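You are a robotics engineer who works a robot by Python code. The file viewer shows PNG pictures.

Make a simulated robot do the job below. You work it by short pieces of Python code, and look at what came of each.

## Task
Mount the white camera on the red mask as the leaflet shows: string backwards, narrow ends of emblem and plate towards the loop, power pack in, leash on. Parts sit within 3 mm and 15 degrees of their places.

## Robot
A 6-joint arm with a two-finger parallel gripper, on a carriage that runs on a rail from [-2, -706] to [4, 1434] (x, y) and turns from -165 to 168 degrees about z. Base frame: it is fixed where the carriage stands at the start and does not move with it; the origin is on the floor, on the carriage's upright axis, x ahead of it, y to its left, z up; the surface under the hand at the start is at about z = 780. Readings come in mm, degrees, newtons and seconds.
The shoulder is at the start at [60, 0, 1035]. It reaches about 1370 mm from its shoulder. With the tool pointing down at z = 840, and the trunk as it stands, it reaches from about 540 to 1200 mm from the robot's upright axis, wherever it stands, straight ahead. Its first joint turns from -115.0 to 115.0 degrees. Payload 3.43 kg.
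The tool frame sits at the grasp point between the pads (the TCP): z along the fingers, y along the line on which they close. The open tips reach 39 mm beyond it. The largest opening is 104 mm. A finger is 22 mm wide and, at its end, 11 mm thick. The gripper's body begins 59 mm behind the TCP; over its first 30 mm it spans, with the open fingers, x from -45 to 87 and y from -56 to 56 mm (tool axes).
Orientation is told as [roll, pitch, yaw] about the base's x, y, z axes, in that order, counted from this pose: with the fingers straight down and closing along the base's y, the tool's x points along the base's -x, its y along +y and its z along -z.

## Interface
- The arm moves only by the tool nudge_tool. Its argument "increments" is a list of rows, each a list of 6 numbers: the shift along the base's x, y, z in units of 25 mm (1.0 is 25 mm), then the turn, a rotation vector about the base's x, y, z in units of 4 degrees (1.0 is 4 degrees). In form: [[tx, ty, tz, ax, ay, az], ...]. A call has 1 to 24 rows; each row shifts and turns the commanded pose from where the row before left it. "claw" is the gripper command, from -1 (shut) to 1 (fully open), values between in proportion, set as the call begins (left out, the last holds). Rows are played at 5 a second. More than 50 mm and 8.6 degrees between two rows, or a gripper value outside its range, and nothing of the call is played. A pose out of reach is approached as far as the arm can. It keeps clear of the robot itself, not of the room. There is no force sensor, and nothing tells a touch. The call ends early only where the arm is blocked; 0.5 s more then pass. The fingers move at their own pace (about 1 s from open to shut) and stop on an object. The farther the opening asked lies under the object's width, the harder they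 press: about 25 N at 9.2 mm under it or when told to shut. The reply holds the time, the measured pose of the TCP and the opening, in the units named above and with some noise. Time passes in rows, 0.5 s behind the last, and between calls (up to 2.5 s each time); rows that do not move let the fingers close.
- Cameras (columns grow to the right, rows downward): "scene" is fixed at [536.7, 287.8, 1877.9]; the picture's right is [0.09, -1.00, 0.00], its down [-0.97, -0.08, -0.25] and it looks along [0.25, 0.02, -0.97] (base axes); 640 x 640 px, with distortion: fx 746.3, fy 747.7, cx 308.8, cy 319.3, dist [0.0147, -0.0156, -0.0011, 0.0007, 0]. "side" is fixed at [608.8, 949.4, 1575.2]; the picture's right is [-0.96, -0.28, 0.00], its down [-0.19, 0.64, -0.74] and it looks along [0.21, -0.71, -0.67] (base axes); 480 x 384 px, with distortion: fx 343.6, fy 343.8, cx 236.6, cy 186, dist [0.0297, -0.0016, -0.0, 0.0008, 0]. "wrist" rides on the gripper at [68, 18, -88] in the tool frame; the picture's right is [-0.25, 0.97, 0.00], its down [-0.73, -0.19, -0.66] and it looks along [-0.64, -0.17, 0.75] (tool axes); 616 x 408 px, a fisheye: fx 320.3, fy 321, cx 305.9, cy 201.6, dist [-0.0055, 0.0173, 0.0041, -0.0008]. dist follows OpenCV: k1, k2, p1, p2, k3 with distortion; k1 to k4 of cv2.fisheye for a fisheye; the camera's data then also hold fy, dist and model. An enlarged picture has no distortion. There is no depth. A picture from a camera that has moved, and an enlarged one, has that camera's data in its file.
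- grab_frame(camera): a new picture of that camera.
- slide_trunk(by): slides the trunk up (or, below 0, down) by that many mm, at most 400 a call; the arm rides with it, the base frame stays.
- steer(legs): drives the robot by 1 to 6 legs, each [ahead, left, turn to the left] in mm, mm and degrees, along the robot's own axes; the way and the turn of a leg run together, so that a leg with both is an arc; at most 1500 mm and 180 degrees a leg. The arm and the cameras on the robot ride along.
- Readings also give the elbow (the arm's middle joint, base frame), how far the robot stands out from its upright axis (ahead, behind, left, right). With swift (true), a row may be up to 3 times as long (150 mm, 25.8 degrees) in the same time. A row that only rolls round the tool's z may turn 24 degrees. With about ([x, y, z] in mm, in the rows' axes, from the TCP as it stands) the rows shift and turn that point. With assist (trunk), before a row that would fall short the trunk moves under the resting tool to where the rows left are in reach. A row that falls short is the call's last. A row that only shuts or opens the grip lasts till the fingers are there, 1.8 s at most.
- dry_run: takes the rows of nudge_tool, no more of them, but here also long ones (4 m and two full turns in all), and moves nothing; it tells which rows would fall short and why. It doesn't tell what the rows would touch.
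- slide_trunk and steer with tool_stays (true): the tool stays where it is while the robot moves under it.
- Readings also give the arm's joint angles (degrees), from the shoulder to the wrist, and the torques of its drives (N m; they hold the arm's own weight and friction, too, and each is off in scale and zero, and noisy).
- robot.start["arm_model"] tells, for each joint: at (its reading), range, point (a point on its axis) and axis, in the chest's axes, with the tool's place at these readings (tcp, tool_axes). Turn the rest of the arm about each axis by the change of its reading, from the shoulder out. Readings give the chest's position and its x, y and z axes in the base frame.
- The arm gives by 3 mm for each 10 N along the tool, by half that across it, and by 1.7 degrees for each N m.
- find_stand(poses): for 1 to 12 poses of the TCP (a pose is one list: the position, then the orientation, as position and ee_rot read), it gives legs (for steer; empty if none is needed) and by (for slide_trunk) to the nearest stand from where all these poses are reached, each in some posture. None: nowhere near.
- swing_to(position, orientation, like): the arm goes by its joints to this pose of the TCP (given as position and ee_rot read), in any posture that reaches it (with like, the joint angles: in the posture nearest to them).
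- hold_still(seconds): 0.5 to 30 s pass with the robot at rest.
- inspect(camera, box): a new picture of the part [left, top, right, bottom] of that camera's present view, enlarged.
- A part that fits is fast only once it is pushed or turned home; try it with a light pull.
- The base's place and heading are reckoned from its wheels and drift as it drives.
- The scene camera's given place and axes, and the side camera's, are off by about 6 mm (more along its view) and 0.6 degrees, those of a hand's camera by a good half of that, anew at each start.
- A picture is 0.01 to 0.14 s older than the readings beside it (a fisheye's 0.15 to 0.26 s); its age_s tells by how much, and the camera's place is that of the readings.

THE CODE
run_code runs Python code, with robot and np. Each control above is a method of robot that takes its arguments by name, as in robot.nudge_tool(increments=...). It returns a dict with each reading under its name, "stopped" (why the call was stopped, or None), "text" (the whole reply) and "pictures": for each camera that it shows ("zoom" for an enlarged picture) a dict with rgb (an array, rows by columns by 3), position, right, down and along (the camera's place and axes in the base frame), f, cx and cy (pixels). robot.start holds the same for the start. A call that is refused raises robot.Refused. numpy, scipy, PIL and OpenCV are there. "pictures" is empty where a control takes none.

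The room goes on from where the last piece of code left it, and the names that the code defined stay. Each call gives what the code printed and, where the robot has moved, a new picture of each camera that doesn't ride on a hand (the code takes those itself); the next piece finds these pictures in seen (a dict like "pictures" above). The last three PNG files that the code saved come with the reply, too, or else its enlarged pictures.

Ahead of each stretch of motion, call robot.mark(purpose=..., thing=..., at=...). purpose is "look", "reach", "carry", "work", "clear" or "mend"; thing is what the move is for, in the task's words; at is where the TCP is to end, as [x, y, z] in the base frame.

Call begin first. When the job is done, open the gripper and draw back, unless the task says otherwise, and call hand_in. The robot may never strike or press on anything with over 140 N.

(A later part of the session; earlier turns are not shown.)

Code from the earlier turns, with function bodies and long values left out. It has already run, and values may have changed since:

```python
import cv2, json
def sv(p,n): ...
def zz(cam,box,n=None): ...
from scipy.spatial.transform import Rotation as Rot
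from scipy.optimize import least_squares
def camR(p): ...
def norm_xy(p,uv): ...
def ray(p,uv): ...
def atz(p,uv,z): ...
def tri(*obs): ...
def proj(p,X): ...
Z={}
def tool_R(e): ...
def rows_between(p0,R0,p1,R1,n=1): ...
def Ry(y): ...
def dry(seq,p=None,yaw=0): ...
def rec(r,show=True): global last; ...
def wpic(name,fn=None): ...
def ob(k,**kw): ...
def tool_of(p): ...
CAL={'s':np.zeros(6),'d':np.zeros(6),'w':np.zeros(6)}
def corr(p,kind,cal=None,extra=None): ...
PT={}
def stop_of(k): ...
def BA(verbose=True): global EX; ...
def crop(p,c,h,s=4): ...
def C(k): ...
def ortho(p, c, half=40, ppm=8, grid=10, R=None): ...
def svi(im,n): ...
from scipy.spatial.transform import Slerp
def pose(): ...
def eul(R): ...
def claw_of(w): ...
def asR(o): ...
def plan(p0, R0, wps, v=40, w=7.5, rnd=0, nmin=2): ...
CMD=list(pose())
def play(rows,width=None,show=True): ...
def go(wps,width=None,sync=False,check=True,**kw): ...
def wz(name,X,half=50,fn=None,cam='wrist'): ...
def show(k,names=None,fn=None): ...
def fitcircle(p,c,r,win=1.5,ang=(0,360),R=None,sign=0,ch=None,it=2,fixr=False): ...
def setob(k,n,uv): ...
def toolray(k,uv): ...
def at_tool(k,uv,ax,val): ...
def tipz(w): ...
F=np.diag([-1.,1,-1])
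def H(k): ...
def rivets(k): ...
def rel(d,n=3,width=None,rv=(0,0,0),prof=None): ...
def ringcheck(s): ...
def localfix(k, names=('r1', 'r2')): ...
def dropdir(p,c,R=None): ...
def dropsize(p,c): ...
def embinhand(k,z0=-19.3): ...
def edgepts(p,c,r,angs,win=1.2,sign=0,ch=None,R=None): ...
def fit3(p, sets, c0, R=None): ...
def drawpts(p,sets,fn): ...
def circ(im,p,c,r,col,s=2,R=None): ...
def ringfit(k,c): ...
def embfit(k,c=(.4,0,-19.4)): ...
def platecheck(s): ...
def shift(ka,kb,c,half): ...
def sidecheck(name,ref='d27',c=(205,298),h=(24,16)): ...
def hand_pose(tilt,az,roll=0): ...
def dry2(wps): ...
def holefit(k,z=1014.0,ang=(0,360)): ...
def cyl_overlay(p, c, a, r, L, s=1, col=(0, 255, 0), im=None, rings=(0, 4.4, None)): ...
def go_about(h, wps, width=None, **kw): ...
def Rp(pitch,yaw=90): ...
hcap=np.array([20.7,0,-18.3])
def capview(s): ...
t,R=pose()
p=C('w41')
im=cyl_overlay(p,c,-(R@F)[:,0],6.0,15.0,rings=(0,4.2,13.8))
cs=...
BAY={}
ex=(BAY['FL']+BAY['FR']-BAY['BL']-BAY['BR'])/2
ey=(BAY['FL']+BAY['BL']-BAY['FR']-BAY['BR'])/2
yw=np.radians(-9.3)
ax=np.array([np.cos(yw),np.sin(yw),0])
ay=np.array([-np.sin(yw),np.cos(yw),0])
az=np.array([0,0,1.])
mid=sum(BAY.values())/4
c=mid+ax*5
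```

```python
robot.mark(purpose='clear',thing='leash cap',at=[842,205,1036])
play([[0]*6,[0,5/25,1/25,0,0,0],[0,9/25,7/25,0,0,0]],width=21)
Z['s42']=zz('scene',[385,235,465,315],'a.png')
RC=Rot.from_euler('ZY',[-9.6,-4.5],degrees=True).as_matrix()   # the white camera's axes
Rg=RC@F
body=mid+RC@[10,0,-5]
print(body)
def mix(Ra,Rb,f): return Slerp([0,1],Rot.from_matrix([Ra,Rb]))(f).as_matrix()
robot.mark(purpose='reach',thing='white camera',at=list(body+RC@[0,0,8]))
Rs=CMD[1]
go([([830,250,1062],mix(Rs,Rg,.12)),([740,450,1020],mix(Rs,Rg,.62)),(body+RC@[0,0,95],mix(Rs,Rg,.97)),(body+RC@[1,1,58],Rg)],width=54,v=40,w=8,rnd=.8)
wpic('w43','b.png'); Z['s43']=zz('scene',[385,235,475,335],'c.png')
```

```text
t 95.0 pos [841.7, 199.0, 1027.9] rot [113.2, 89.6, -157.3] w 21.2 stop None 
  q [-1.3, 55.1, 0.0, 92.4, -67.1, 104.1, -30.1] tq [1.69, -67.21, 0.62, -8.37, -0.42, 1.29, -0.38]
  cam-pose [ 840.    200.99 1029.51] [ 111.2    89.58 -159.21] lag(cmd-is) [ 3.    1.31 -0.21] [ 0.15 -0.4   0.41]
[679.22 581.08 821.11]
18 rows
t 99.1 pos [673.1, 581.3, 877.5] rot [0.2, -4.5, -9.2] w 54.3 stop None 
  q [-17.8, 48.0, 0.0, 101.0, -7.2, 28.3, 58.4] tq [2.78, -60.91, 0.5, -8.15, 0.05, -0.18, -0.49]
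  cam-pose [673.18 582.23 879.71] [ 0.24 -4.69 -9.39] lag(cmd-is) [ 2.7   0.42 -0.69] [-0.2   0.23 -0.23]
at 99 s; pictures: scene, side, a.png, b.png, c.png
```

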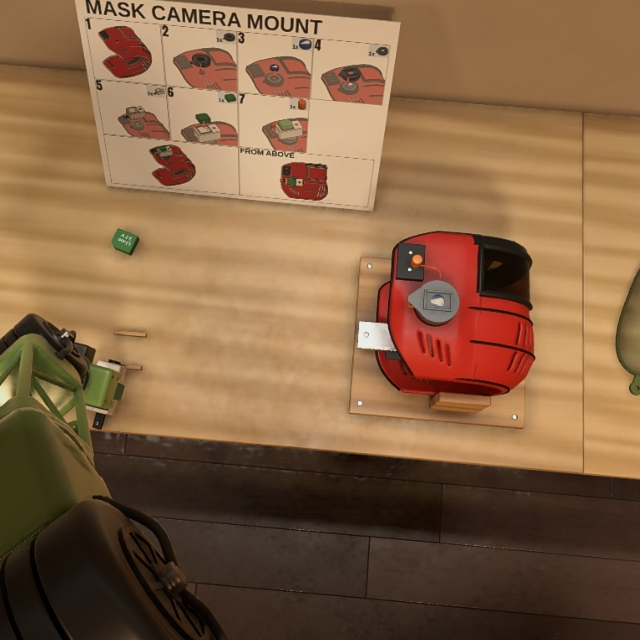

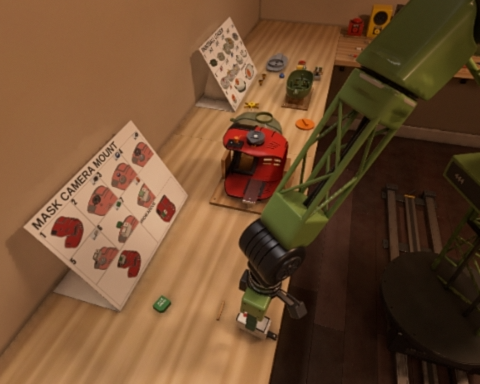

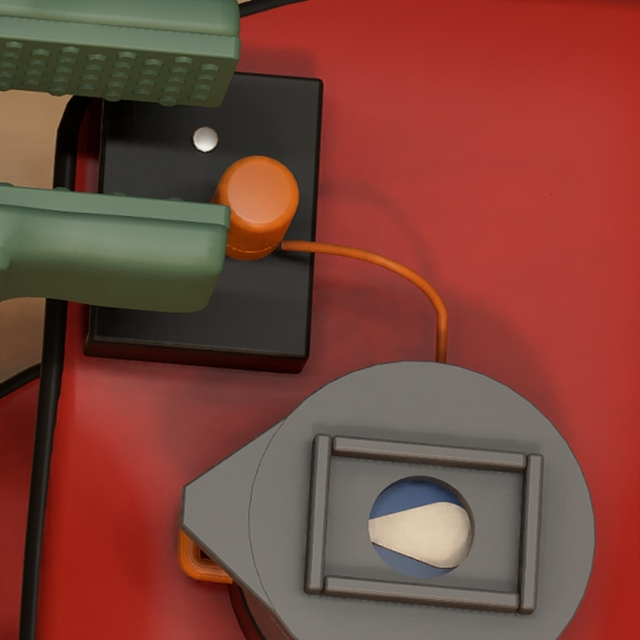

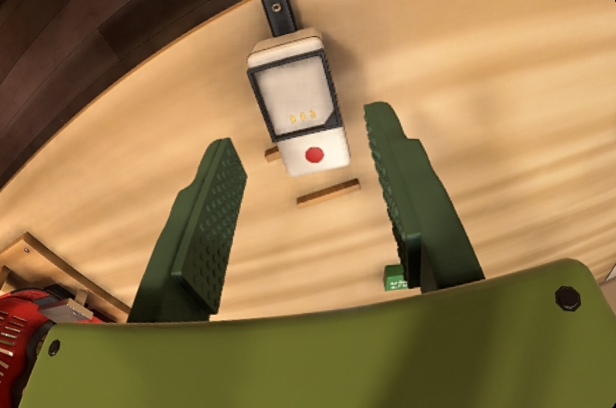

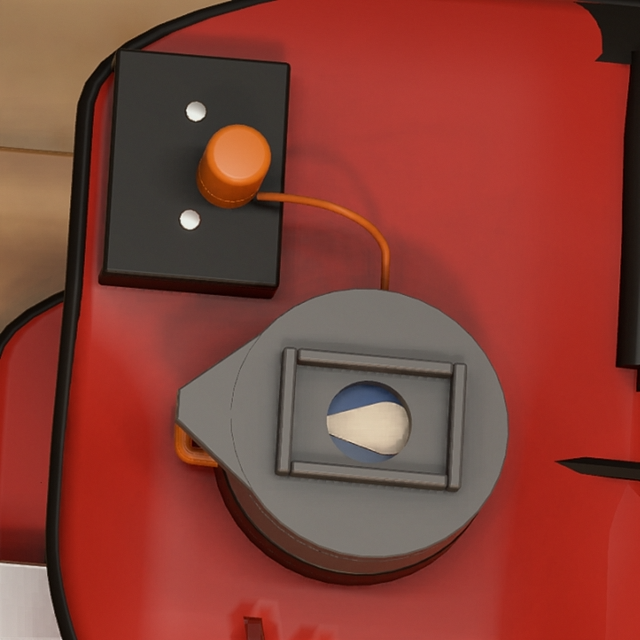

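```python
Z['w43_cam']=zz('wrist',[215,0,395,185],'a.png')
Z['d43']=zz('side',[225,295,285,350])
top=mid+RC@[0,0,-5]
svi(ortho(C('w43_cam'),mid+RC@[5,0,0],half=50,ppm=7,R=RC),'b.png')
svi(ortho(C('s_cam2'),mid+RC@[5,0,0],half=50,ppm=7,R=RC),'c.png')
for n in('btn','g2','pin'): print(n,RC.T@(PT[n]-mid))
```

```text
btn [33.88  0.57 -3.32]
g2 [10.92  0.45 -3.44]
pin [-40.86   0.14 -29.8 ]
at 99 s; pictures: a.png, b.png, c.png
```

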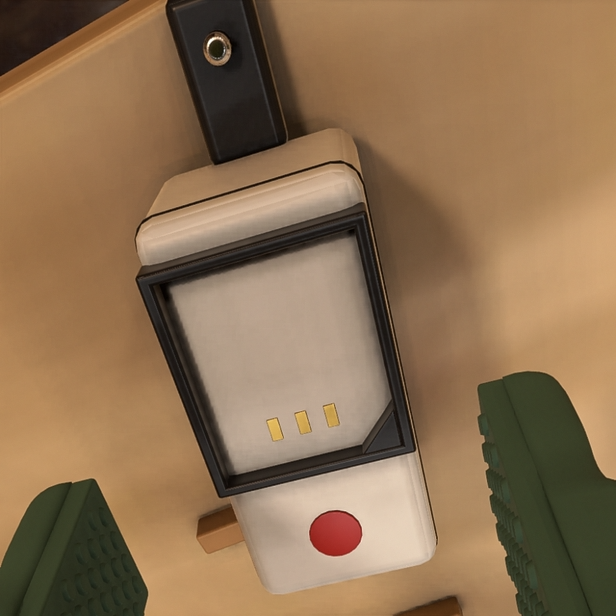

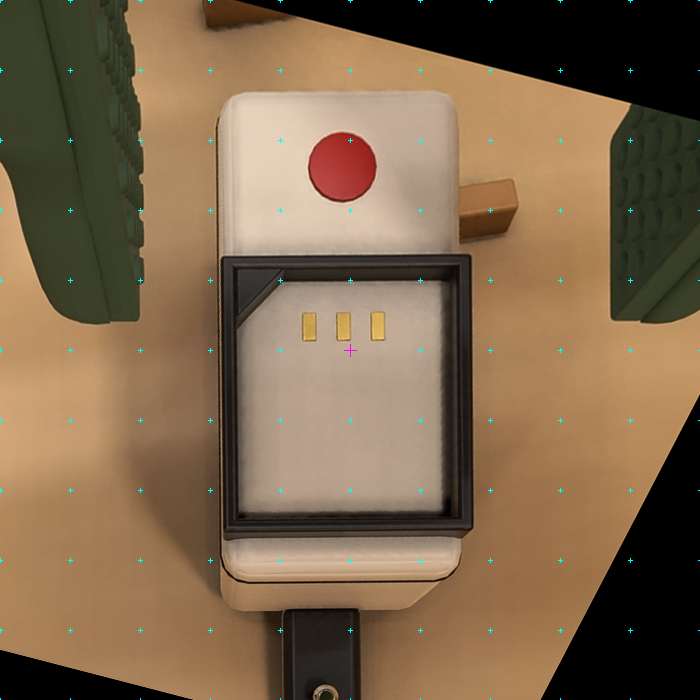

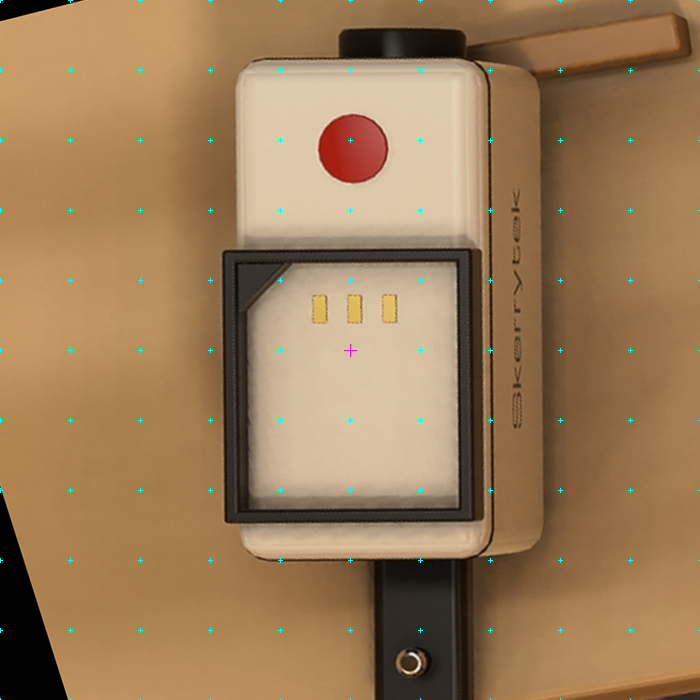

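```python
z=zz('scene',[276,165,310,199],'a.png')
z2=zz('scene',[114,98,164,148],'b.png')
svi(ortho(C('w43_cam'),mid+RC@[-25.1,0,-20],half=30,ppm=10,R=RC@np.array([[0,0,1],[0,1,0],[1,0,0.]]).T),'c.png')
```

```text
at 99 s; pictures: a.png, b.png, c.png
```

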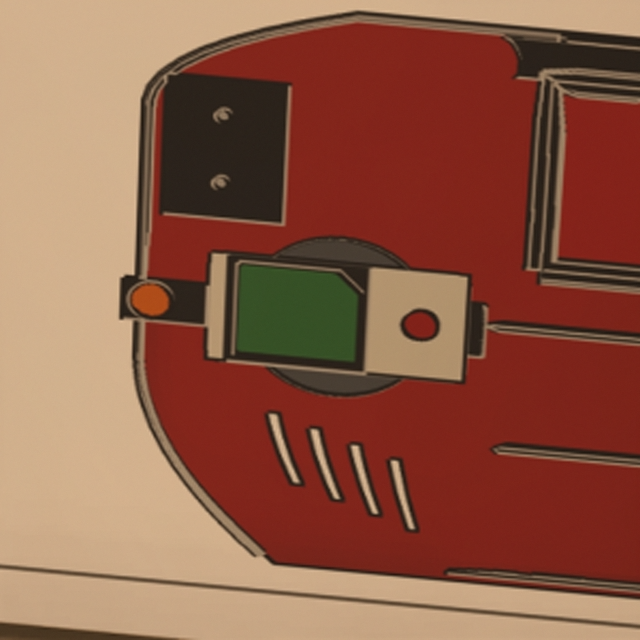

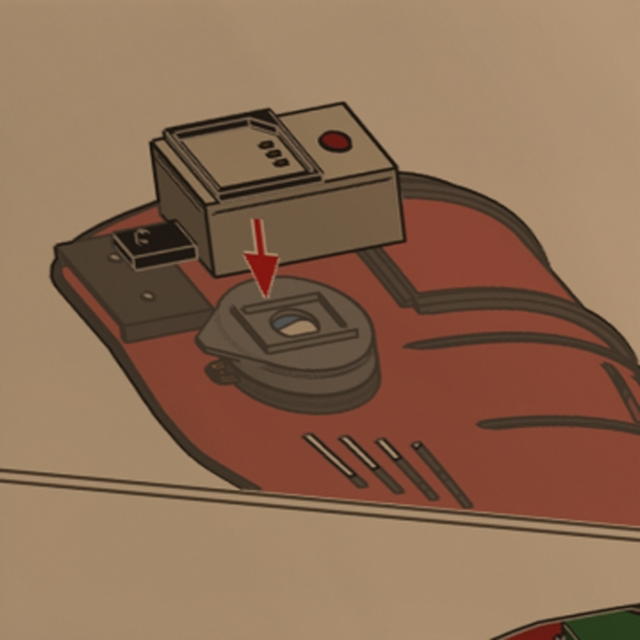

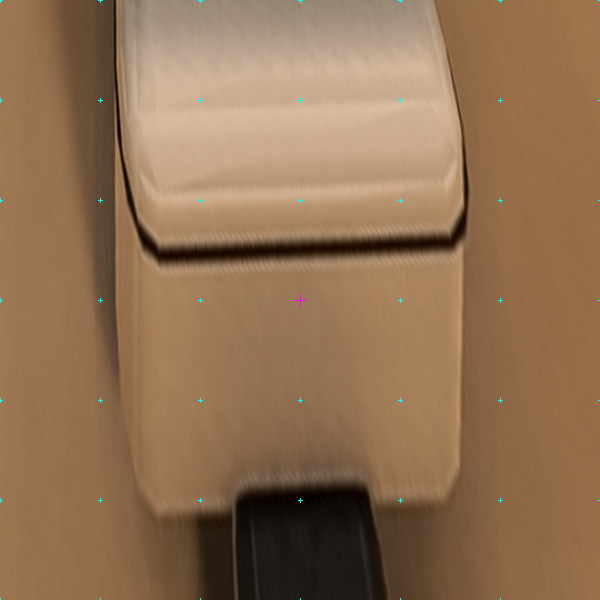

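```python
for n,o in cs.items():
    for k,uv in o: setob(k,'b'+n,uv)
ob('w43_cam',bBL=(365,211),bBR=(137,279),bFR=(220,497),bFL=(415,450),g2=(303.5,422),btn=(335.5,533),pin=(217,47))
ob('w20_cam',btn=(314.5,284),g2=(153,230.5)); ob('s_cam2',btn=(332,158),g2=(297.5,276),pin=(259.5,550.5),bFL=(215,210),bFR=(395,254),bBR=(340,455),bBL=(156,410))
BA(False)
B={n:PT['b'+n] for n in cs}; mid=sum(B.values())/4
ex=(B['FL']+B['FR']-B['BL']-B['BR'])/2; ey=(B['FL']+B['BL']-B['FR']-B['BR'])/2
e1=PT['btn']-PT['g2']; print(np.linalg.norm(ex),np.linalg.norm(ey),np.degrees(np.arctan2(ex[1],ex[0])),np.degrees(np.arcsin(ex[2]/np.linalg.norm(ex))),np.degrees(np.arcsin(ey[2]/np.linalg.norm(ey))))
d=PT['btn']-PT['pin']; yaw=np.degrees(np.arctan2(d[1],d[0])); print('yaw',yaw)
RC=Rot.from_euler('ZY',[yaw,-4.4],degrees=True).as_matrix()
for n in('btn','g2','pin','bFL','bFR','bBR','bBL'): print(n,RC.T@(PT[n]-mid))
print(mid,EX['w43'],PT['hole'],PT['r1'],PT['r2'],CAL['w'])
t,R=pose(); t=t+EX['w43'][:3]; print('bay centre in hand',(R@F).T@(mid-t),Rot.from_matrix((R@F).T@RC).as_rotvec(degrees=True))
svi(ortho(C('w2_cam'),mid+RC@[0,-18,-20],half=40,ppm=8,R=RC[:,[2,0,1]]),'a.png'); svi(ortho(C('d_cam'),mid+RC@[11,18,-20],half=45,ppm=8,R=RC[:,[2,0,1]]),'b.png')
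```

```text
38.379600012089 35.203589447398365 -8.9764993270512 5.008634568881102 -0.3524934215761437
yaw -9.138319811249309
btn [33.92  0.11 -2.94]
g2 [10.99  0.06 -3.3 ]
pin [-40.81   0.11 -29.85]
bFL [19.15 17.61 -0.03]
bFR [ 19.23 -17.5    0.43]
bBR [-19.04 -17.7   -0.23]
bBL [-19.33  17.59  -0.18]
[668.49 582.87 825.12] [ 0.9  -0.67 -0.63 -0.01 -0.01 -0.  ] [ 790.22  142.22 1013.3 ] [ 853.17  176.41 1001.09] [ 831.2   176.45 1001.  ] [ 1.95  1.02  4.2   0.13 -0.23 -0.11]
bay centre in hand [-10.12   0.16 -53.31] [-0.22  0.29  0.25]
at 99 s; pictures: a.png, b.png
```

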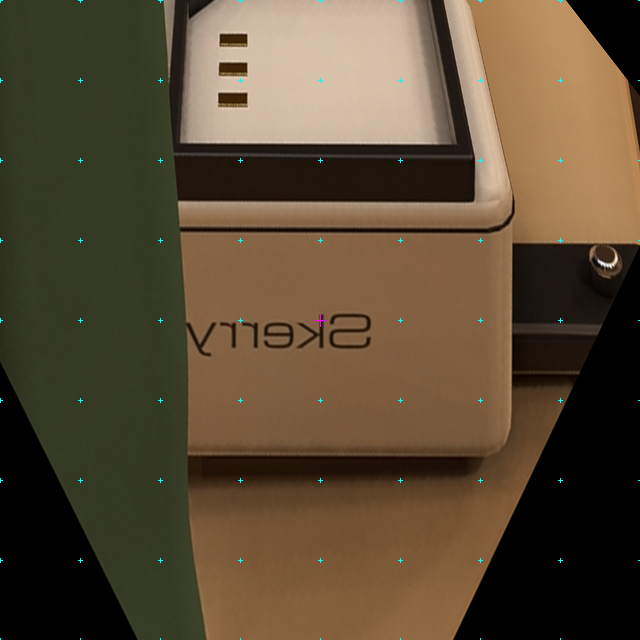

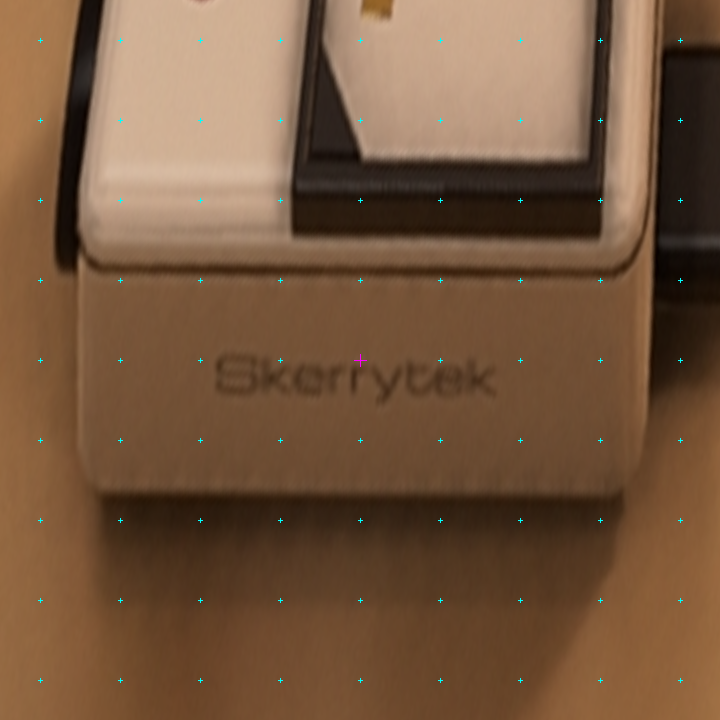

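```python
t,R=pose(); rel(R@F@[.8,.1,-47.3],prof=[.6,1,1,.8,.4])
play([[0]*6],width=0)
Z['w44_cam']=zz('wrist',[200,0,410,260],'a.png')
```

```text
t 100.3 pos [678.1, 580.1, 831.2] rot [0.2, -4.4, -9.2] w 54.3 stop None 
  q [-17.5, 51.3, 0.0, 100.9, -7.9, 25.1, 58.9] tq [1.16, -65.23, 0.99, -7.46, 0.04, -0.21, -0.39]
  cam-pose [677.03 579.97 830.9 ] [ 0.08 -4.58 -9.28] lag(cmd-is) [3.5  2.22 1.04] [-0.07  0.09 -0.33]
t 101.4 pos [678.1, 580.0, 831.2] rot [0.2, -4.5, -9.2] w 35.9 stop None 
  q [-17.5, 51.3, 0.0, 100.9, -8.0, 25.1, 58.9] tq [2.63, -64.18, 0.52, -8.26, 0.09, -0.29, -0.34]
  cam-pose [676.96 579.86 830.93] [ 0.09 -4.6  -9.28] lag(cmd-is) [3.57 2.33 1.01] [-0.07  0.11 -0.32]
at 101 s; pictures: scene, side, a.png
```

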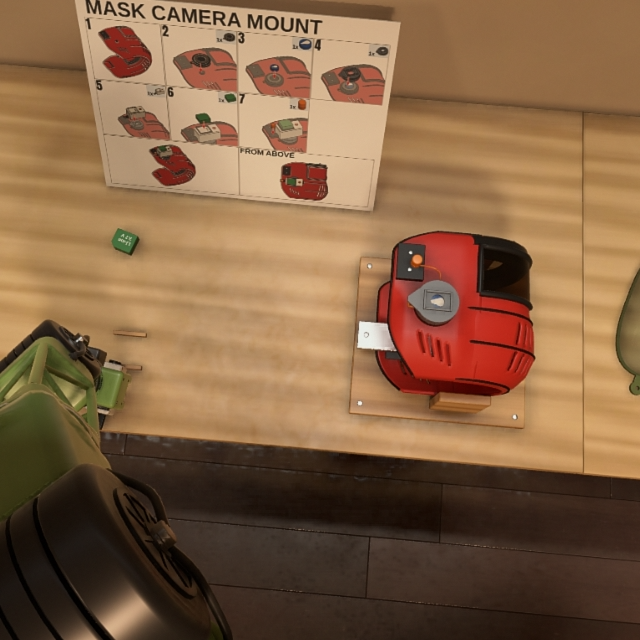

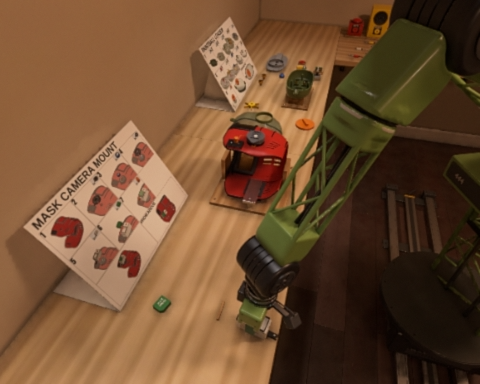

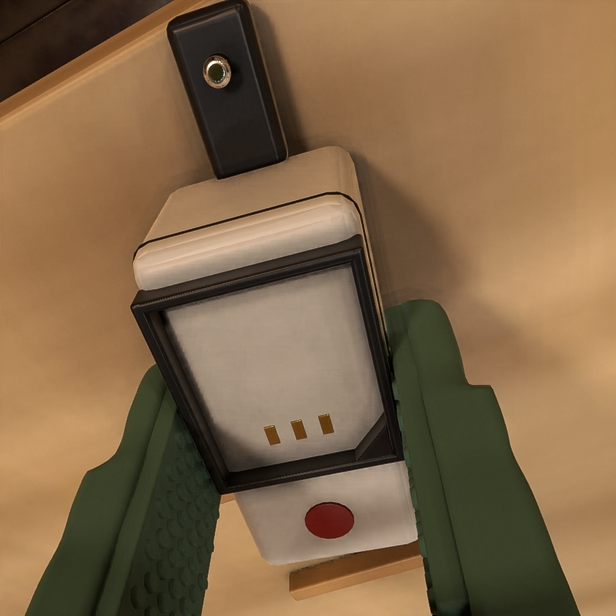

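```python
MC={n:RC.T@(PT[n]-mid) for n in('btn','g2','pin')}; MC={k:np.array([v[0],0,v[2]]) for k,v in MC.items()}
MC.update(bFL=np.array([19.2,17.6,0]),bFR=np.array([19.2,-17.6,0]),bBR=np.array([-19.2,-17.6,0]),bBL=np.array([-19.2,17.6,0]))
def pnp(p,M,obs,t0,R0):
    def f(x):
        R=Rot.from_rotvec(np.radians(x[3:])).as_matrix()@R0
        return np.concatenate([proj(p,x[:3]+R@M[n])[0]-uv for n,uv in obs.items()])
    s=least_squares(f,np.r_[t0,0,0,0]); return s.x[:3],Rot.from_rotvec(np.radians(s.x[3:])).as_matrix()@R0,np.abs(s.fun).max().round(1)
o44=dict(bBL=(362,244),bBR=(132,307),bFR=(224,494),bFL=(404,459),g2=(298,429.5),btn=(329.5,520),pin=(217,72))
ct,cR,e=pnp(H('w44_cam'),MC,o44,[-10,0,-6],np.eye(3)); print(ct,Rot.from_matrix(cR).as_rotvec(degrees=True),e)
foot=ct+cR@[10.9,0,-42.5]; print('foot in hand',foot)
Rt=Rot.from_euler('z',-90,degrees=True).as_matrix()@cR.T@F
tgt=np.array([790.25,142.2,1013.3])-Rt@F@foot; print(tgt,eul(Rt))
robot.mark(purpose='carry',thing='white camera',at=list(tgt))
Rs=CMD[1]; lag=np.array([1.5,1.3,.3])
go([(CMD[0]+[-2,0,40],mix(Rs,Rt,.03)),([725,450,1030],mix(Rs,Rt,.45)),([780,260,1110],mix(Rs,Rt,.88)),(tgt+lag+[0,4,38],Rt),(tgt+lag+[0,0,11],Rt)],v=38,w=8,rnd=.7)
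wpic('w45','a.png'); Z['w45_cam']=zz('wrist',[200,0,410,260],'b.png'); Z['d45']=zz('side',[225,108,285,158],'c.png')
```

```text
[-10.99  -0.06  -6.76] [ 0.87 -0.08  0.33] 3.8
foot in hand [ -0.03   0.65 -49.24]
[ 790.35  142.1  1062.54] [ -0.87   0.08 -90.33]
18 rows
t 105.5 pos [789.6, 142.6, 1071.7] rot [-0.6, 0.4, -90.1] w 35.9 stop None 
  q [16.2, 31.9, 0.0, 105.9, 0.8, 42.7, 98.4] tq [2.11, -50.64, 0.24, -11.61, 0.17, -0.19, -0.31]
  cam-pose [ 789.19  141.31 1072.89] [ -0.62   0.35 -90.24] lag(cmd-is) [2.66 2.1  0.95] [-0.27  0.25 -0.1 ]
at 105 s; pictures: scene, side, a.png, b.png, c.png
```

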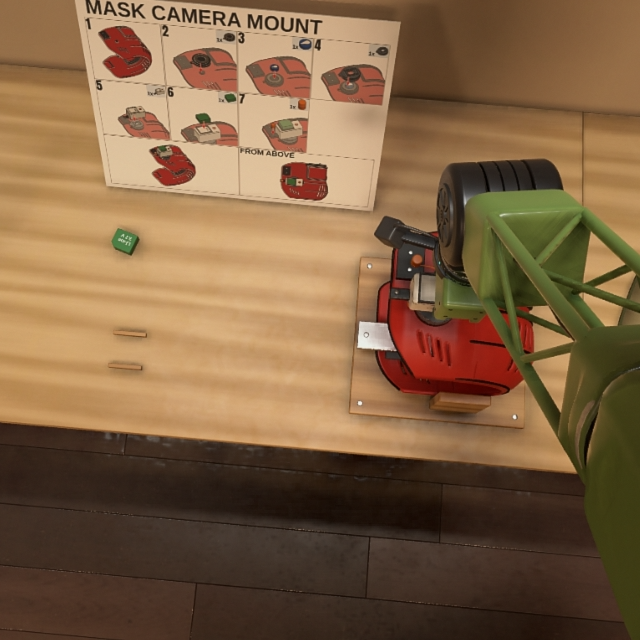

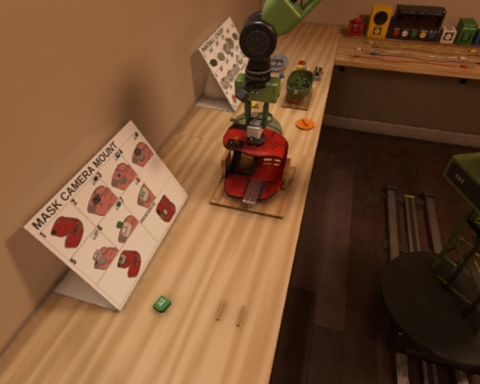

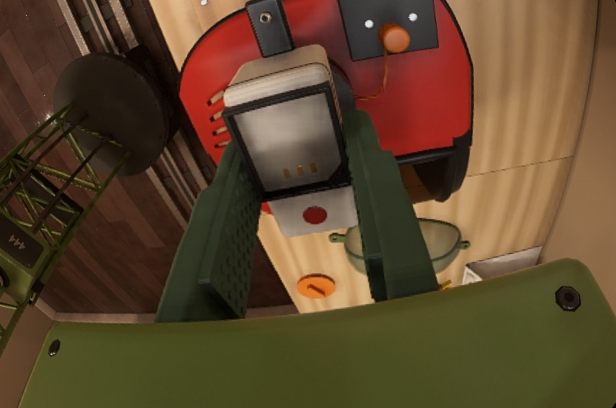

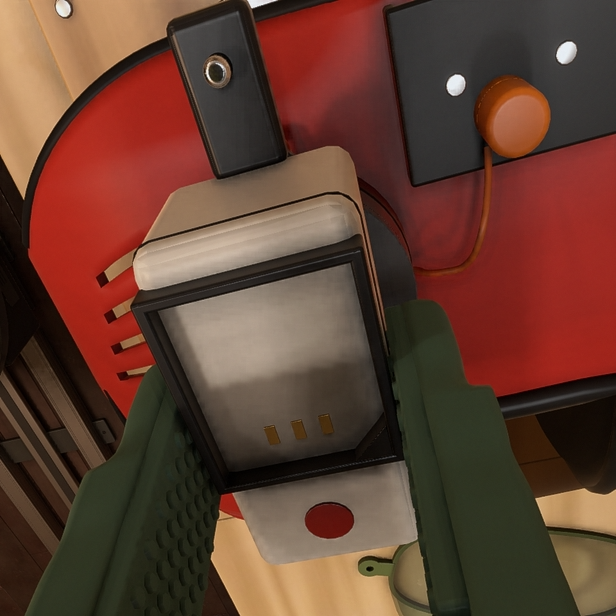

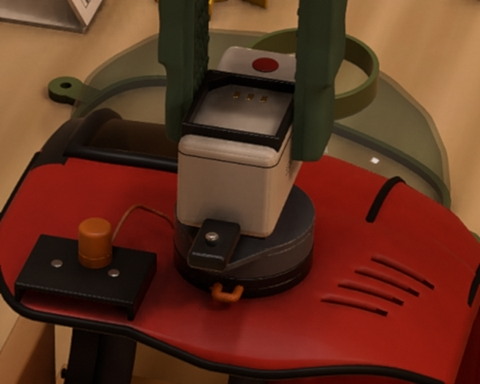

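```python
Z['s45']=zz('scene',[385,262,445,322],'a.png'); Z['d45b']=zz('side',[240,117,272,150],'b.png'); Z['w45_riv']=zz('wrist',[340,0,440,70])
fx=localfix('w45_riv'); t,R=pose(); print(fx); T=t+fx; Hm=R@F
for k in('s45','d45b'):
    for n in MC: print(k,n,proj(C(k),T+Hm@(ct+cR@MC[n]))[0])
print(T+Hm@foot)
```

```text
[0.79 1.37 0.74]
s45 btn [857.45 305.97]
s45 g2 [641.61 289.28]
s45 pin [124.3  318.52]
s45 bFL [730.59 128.72]
s45 bFR [719.03 446.64]
s45 bBR [355.71 416.82]
s45 bBL [370.9  99.3]
d45b btn [265.08 -12.24]
d45b g2 [242.72  37.76]
d45b pin [186.02 251.04]
d45b bFL [179.62  -2.65]
d45b bFR [323.61  18.84]
d45b bBR [286.92 103.68]
d45b bBL [138.98  80.9 ]
[ 790.09  143.   1024.4 ]
at 105 s; pictures: a.png, b.png
```

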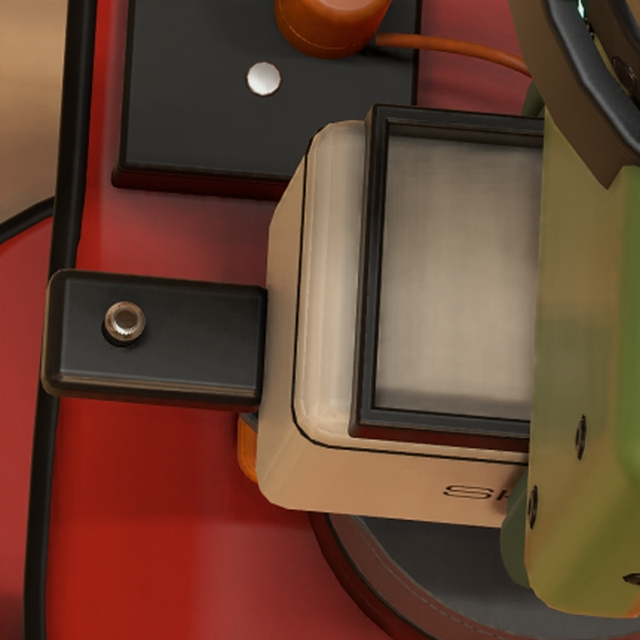

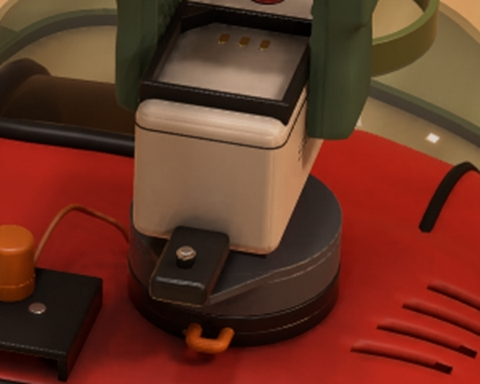

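```python
def multi(M,views,t0,R0,wk=None):
    # views: [(picture key, {name: uv}, sigma px)]; wk: wrist zoom that shows the rivets
    if wk:
        p=C(wk); rv=[(n,proj(p,fitcircle(p,PT[n],2.0,win=1.6,sign=-1)[0])[0]) for n in('r1','r2')]
    def f(x):
        R=Rot.from_rotvec(np.radians(x[3:6])).as_matrix()@R0; out=[x[6:9]/.8]
        for k,obs,sg in views:
            q=C(k)
            if k[0]=='w': q['position']=q['position']+x[6:9]
            out+=[(proj(q,x[:3]+R@M[n])[0]-uv)/sg for n,uv in obs.items()]
        if wk:
            q=C(wk); q['position']=q['position']+x[6:9]; out+=[(proj(q,PT[n])[0]-uv)/1.5 for n,uv in rv]
        return np.concatenate(out)
    s=least_squares(f,np.r_[t0,np.zeros(6)],loss='soft_l1'); return s.x[:3],Rot.from_rotvec(np.radians(s.x[3:6])).as_matrix()@R0,s.x[6:9],np.abs(s.fun).max().round(1)
R90=Rot.from_euler('z',-90,degrees=True).as_matrix()
V=[('s45',dict(pin=(124,320),bBR=(357,421),bBL=(373,104)),1.5),('d45b',dict(pin=(185.5,253),g2=(244,41.5),bBR=(288,106),bBL=(140,83)),1.2),('w45_cam',o44,1.5)]
for vs in(V,V[:2]):
    a,b,c,e=multi(MC,vs,T+Hm@ct,R90,'w45_riv'); print(a,Rot.from_matrix(b@R90.T).as_rotvec(degrees=True),c,e,'foot',a+b@[10.9,0,-42.5])
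# edges of the body and the plate's frame for the yaw
svi(ortho(C('s43'),PT['hole']+[0,0,2.8],half=22,ppm=14,grid=5),'a.png')
svi(ortho(C('s45'),[790.2,170,1030],half=35,ppm=9,grid=5),'b.png')
```

```text
[ 789.73  153.38 1065.97] [ 0.68 -0.58  0.04] [0.89 1.3  0.14] 3.0 foot [ 790.17  142.99 1023.34]
[ 789.63  153.38 1065.94] [ 0.86 -0.52 -0.06] [0.99 1.24 0.  ] 1.6 foot [ 790.01  143.12 1023.29]
at 105 s; pictures: a.png, b.png
```

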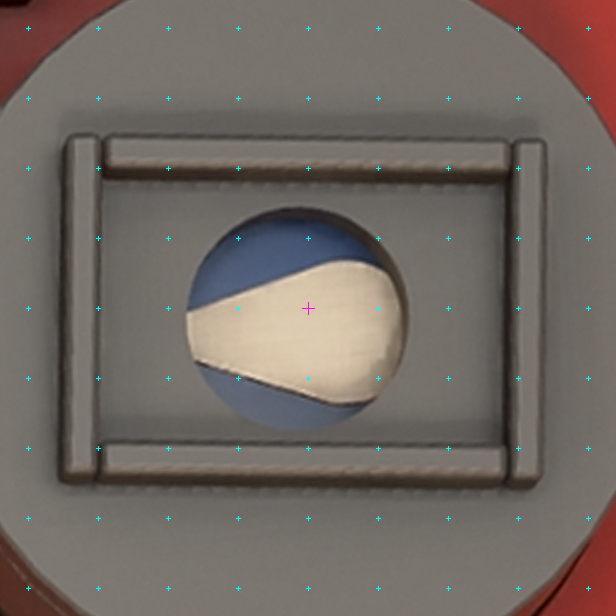

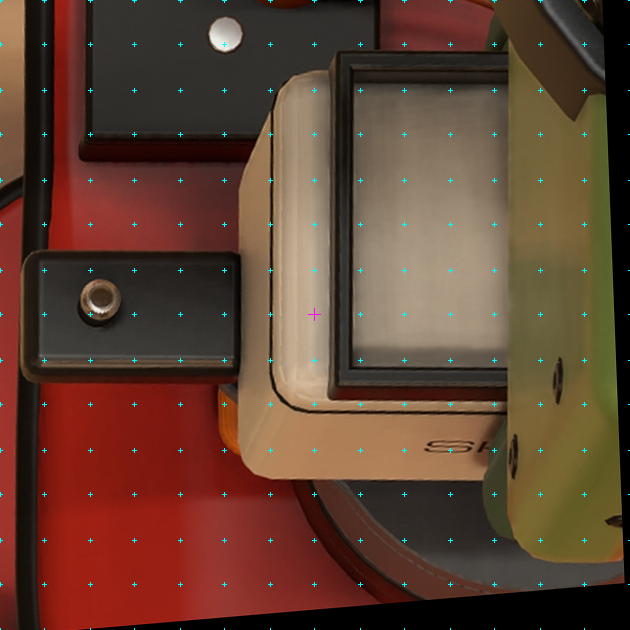

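```python
robot.mark(purpose='work',thing='white camera',at=[790.5,142,1062.5])
play([[.77/25,-.26/25,-2.5/25,-.4/4,.55/4,-.85/4],[0,0,-3.5/25,0,0,0],[0,0,-3/25,0,0,0],[0,0,-2.8/25,0,0,0],[0]*6])
def camcheck(s,show=True):
    Z['s'+s]=zz('scene',[385,262,445,322],'a.png'); Z['d'+s+'b']=zz('side',[240,117,272,150],'b.png'); Z['w'+s+'_riv']=zz('wrist',[340,0,450,70]); Z['w'+s+'_cam']=zz('wrist',[200,0,410,260],'c.png')
    def near(ka,kb,c,half,rad=70):
        a=Z[ka]['rgb'].astype(np.float32); b=Z[kb]['rgb'].astype(np.float32); x,y=int(round(c[0])),int(round(c[1]))
        T=a[y-half:y+half,x-half:x+half]; x0,y0=max(0,x-half-rad),max(0,y-half-rad); m=cv2.matchTemplate(b[y0:y+half+rad,x0:x+half+rad],T,cv2.TM_CCOEFF_NORMED); _,v,_,l=cv2.minMaxLoc(m)
        sx=(m[l[1],l[0]+1]-m[l[1],l[0]-1])/2/(2*v-m[l[1],l[0]+1]-m[l[1],l[0]-1]); sy=(m[l[1]+1,l[0]]-m[l[1]-1,l[0]])/2/(2*v-m[l[1]+1,l[0]]-m[l[1]-1,l[0]])
        return np.array(c)+[x0+l[0]+half+sx-x,y0+l[1]+half+sy-y]
    globals()['near']=near
    vs=[('s'+s,{n:near('s45','s'+s,uv,22) for n,uv in V[0][1].items()},1.5),('d'+s+'b',{n:near('d45b','d'+s+'b',uv,15) for n,uv in V[1][1].items()},1.2)]
    a,b,c,e=multi(MC,vs,[790,153,1056],R90); print('bay',a,Rot.from_matrix(b@R90.T).as_rotvec(degrees=True),e,'foot',a+b@[10.9,0,-42.5],'pin',a+b@MC['pin'])
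    print('slip px',near('w45_cam','w'+s+'_cam',(217,72),22)-(217,72))
    return a,b
a46=camcheck('46')
```

```text
t 106.5 pos [790.6, 142.4, 1065.0] rot [-1.0, 0.0, -90.6] w 35.9 stop None 
  q [16.1, 32.5, 0.0, 105.9, 0.3, 42.6, 99.3] tq [4.34, -44.23, 1.02, -10.14, -0.38, -1.17, -0.48]
  cam-pose [ 790.16  142.58 1064.51] [ -1.07  -0.04 -90.68] lag(cmd-is) [ 2.46  0.56 -2.47] [-0.28  0.34 -0.5 ]
bay [ 790.22  153.43 1058.25] [ 0.47 -0.25 -0.43] 0.5 foot [ 790.32  142.88 1015.66] pin [ 790.65  194.48 1028.74]
slip px [-0.02  0.02]
at 107 s; pictures: scene, side, a.png, b.png, c.png
```

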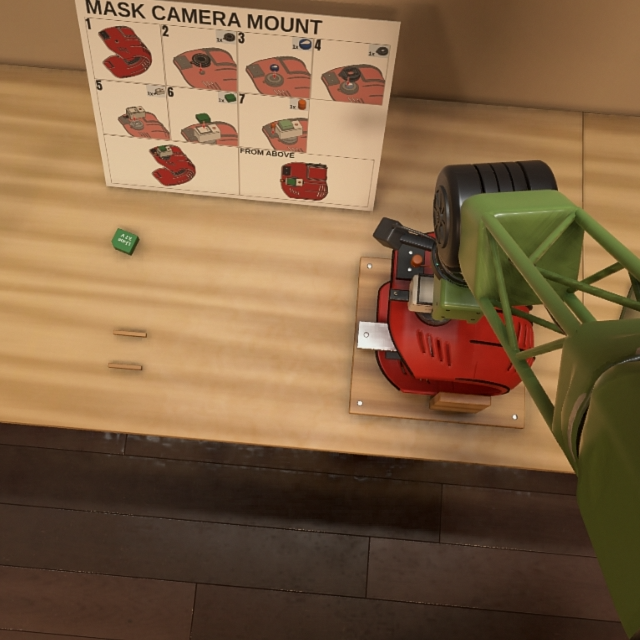

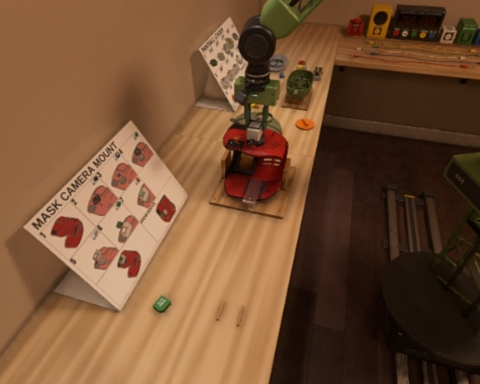

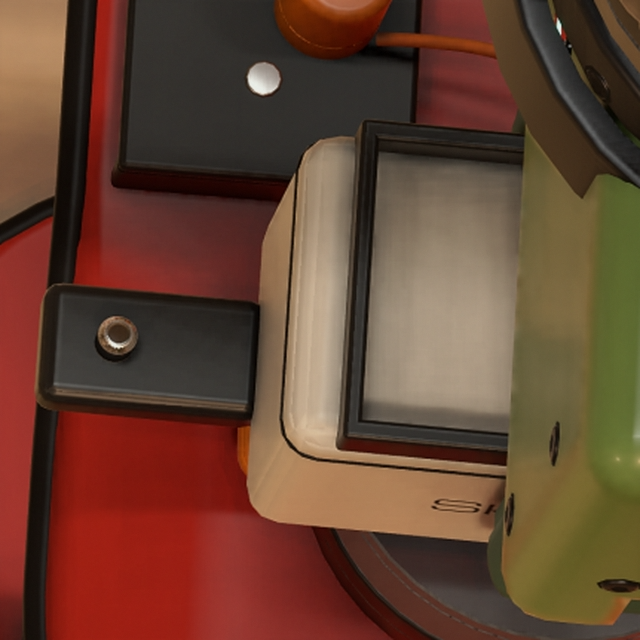

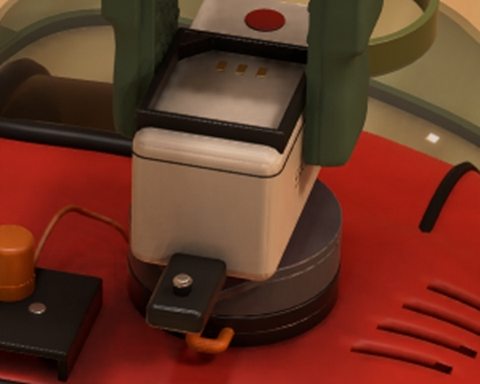

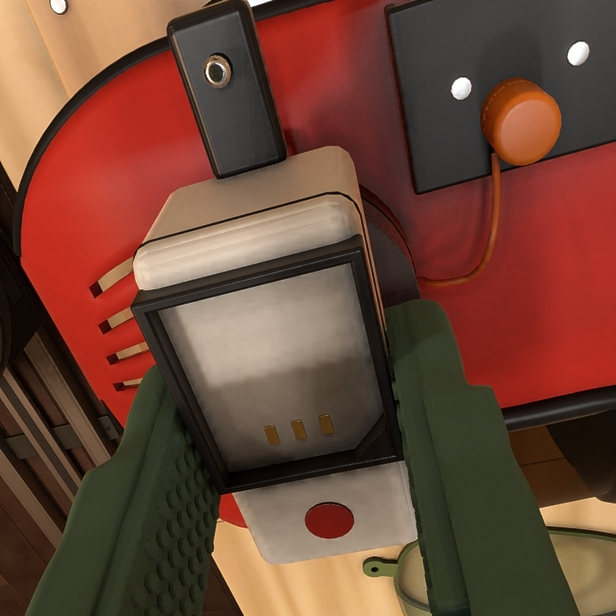

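```python
a,b=a46
Z['d46c']=zz('side',[246,130,268,148])
im1=ortho(C('d46c'),a+b@[-25.1,0,-35],half=25,ppm=14,grid=5,R=b[:,[2,1,0]]); im2=ortho(C('d46c'),a+b@[-49.1,0,-35],half=25,ppm=14,grid=5,R=b[:,[2,1,0]])
svi(im1,'a.png'); svi(im2,'b.png')
# the bar the nose lay on
Z['s_bar']=zz('scene',[100,320,160,380]); Z['d_bar']=zz('side',[210,295,255,331])
svi(np.hstack([ortho(C('s_bar'),[742,560,787],half=40,ppm=6),ortho(C('d_bar'),[742,560,787],half=40,ppm=6)]),'c.png')
```

```text
at 107 s; pictures: a.png, b.png, c.png
```

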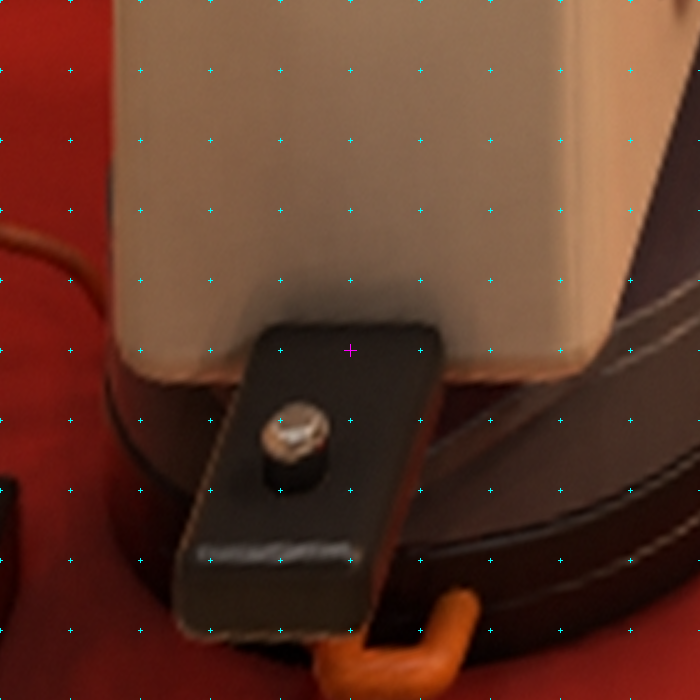

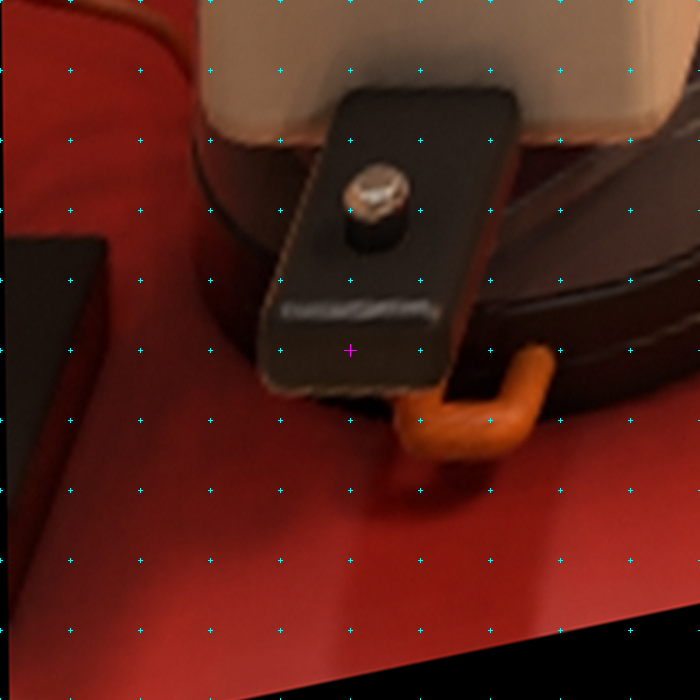

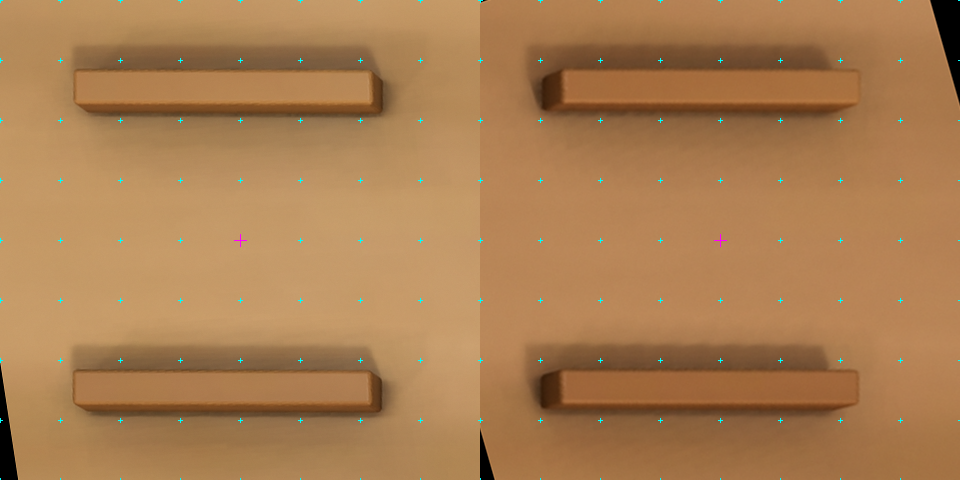

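```python
play([[0,0,-2.3/25,0,0,0],[0,0,-2.2/25,0,0,0],[0]*6,[0]*6])
a47=camcheck('47')
```

```text
t 107.4 pos [790.6, 142.4, 1065.0] rot [-1.0, 0.0, -90.6] w 35.9 stop None 
  q [16.1, 32.5, 0.0, 105.9, 0.3, 42.6, 99.3] tq [4.83, -38.96, 0.71, -6.58, -0.6, -1.02, -0.4]
  cam-pose [ 790.17  142.6  1064.49] [ -1.06  -0.03 -90.69] lag(cmd-is) [ 2.45  0.54 -6.95] [-0.29  0.35 -0.5 ]
bay [ 790.27  153.49 1058.22] [ 0.37 -0.2  -0.45] 0.3 foot [ 790.33  142.86 1015.65] pin [ 790.69  194.49 1028.64]
slip px [-0.1   0.12]
at 107 s; pictures: scene, side, a.png, b.png, c.png
```

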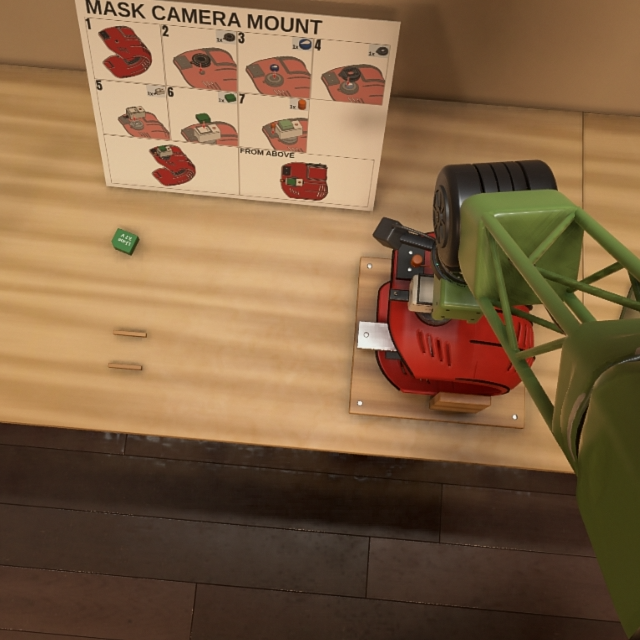

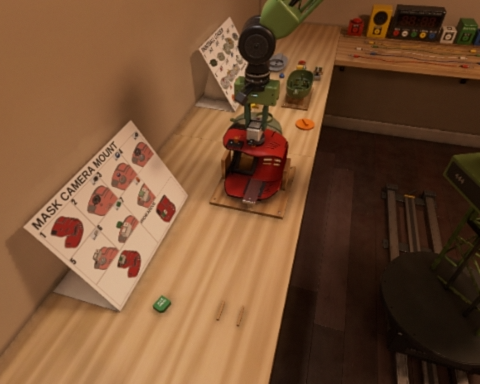

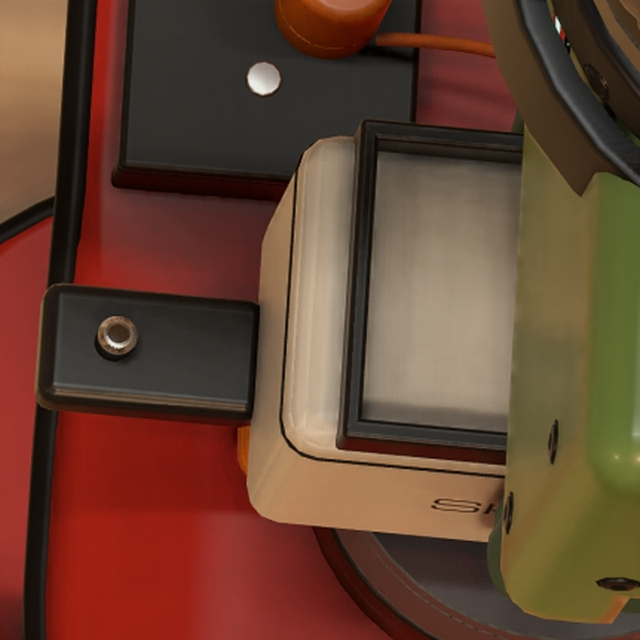

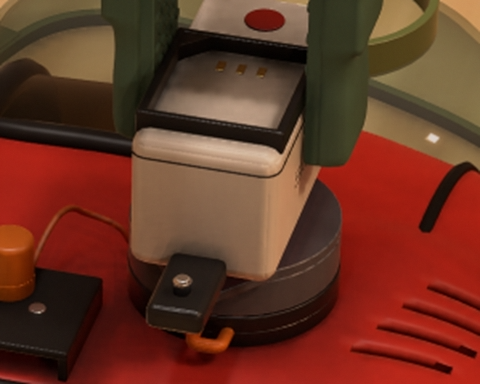

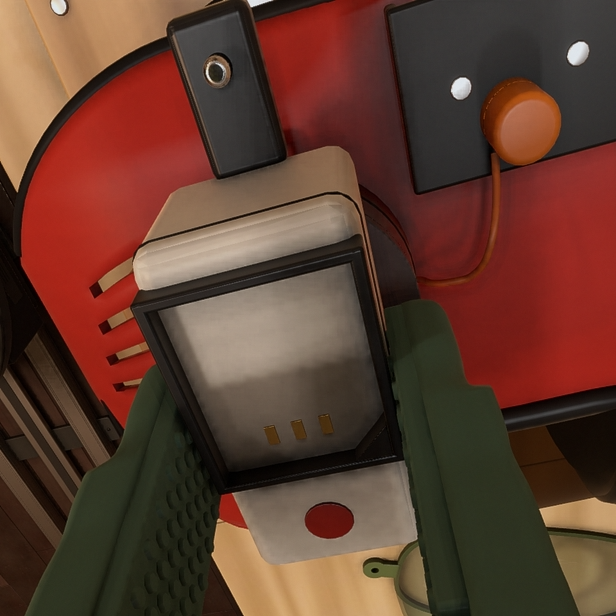

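```python
Z['L6']=zz('scene',[178,108,228,152],'a.png'); Z['L7']=zz('scene',[259,111,309,155],'b.png')
```

```text
at 107 s; pictures: a.png, b.png
```

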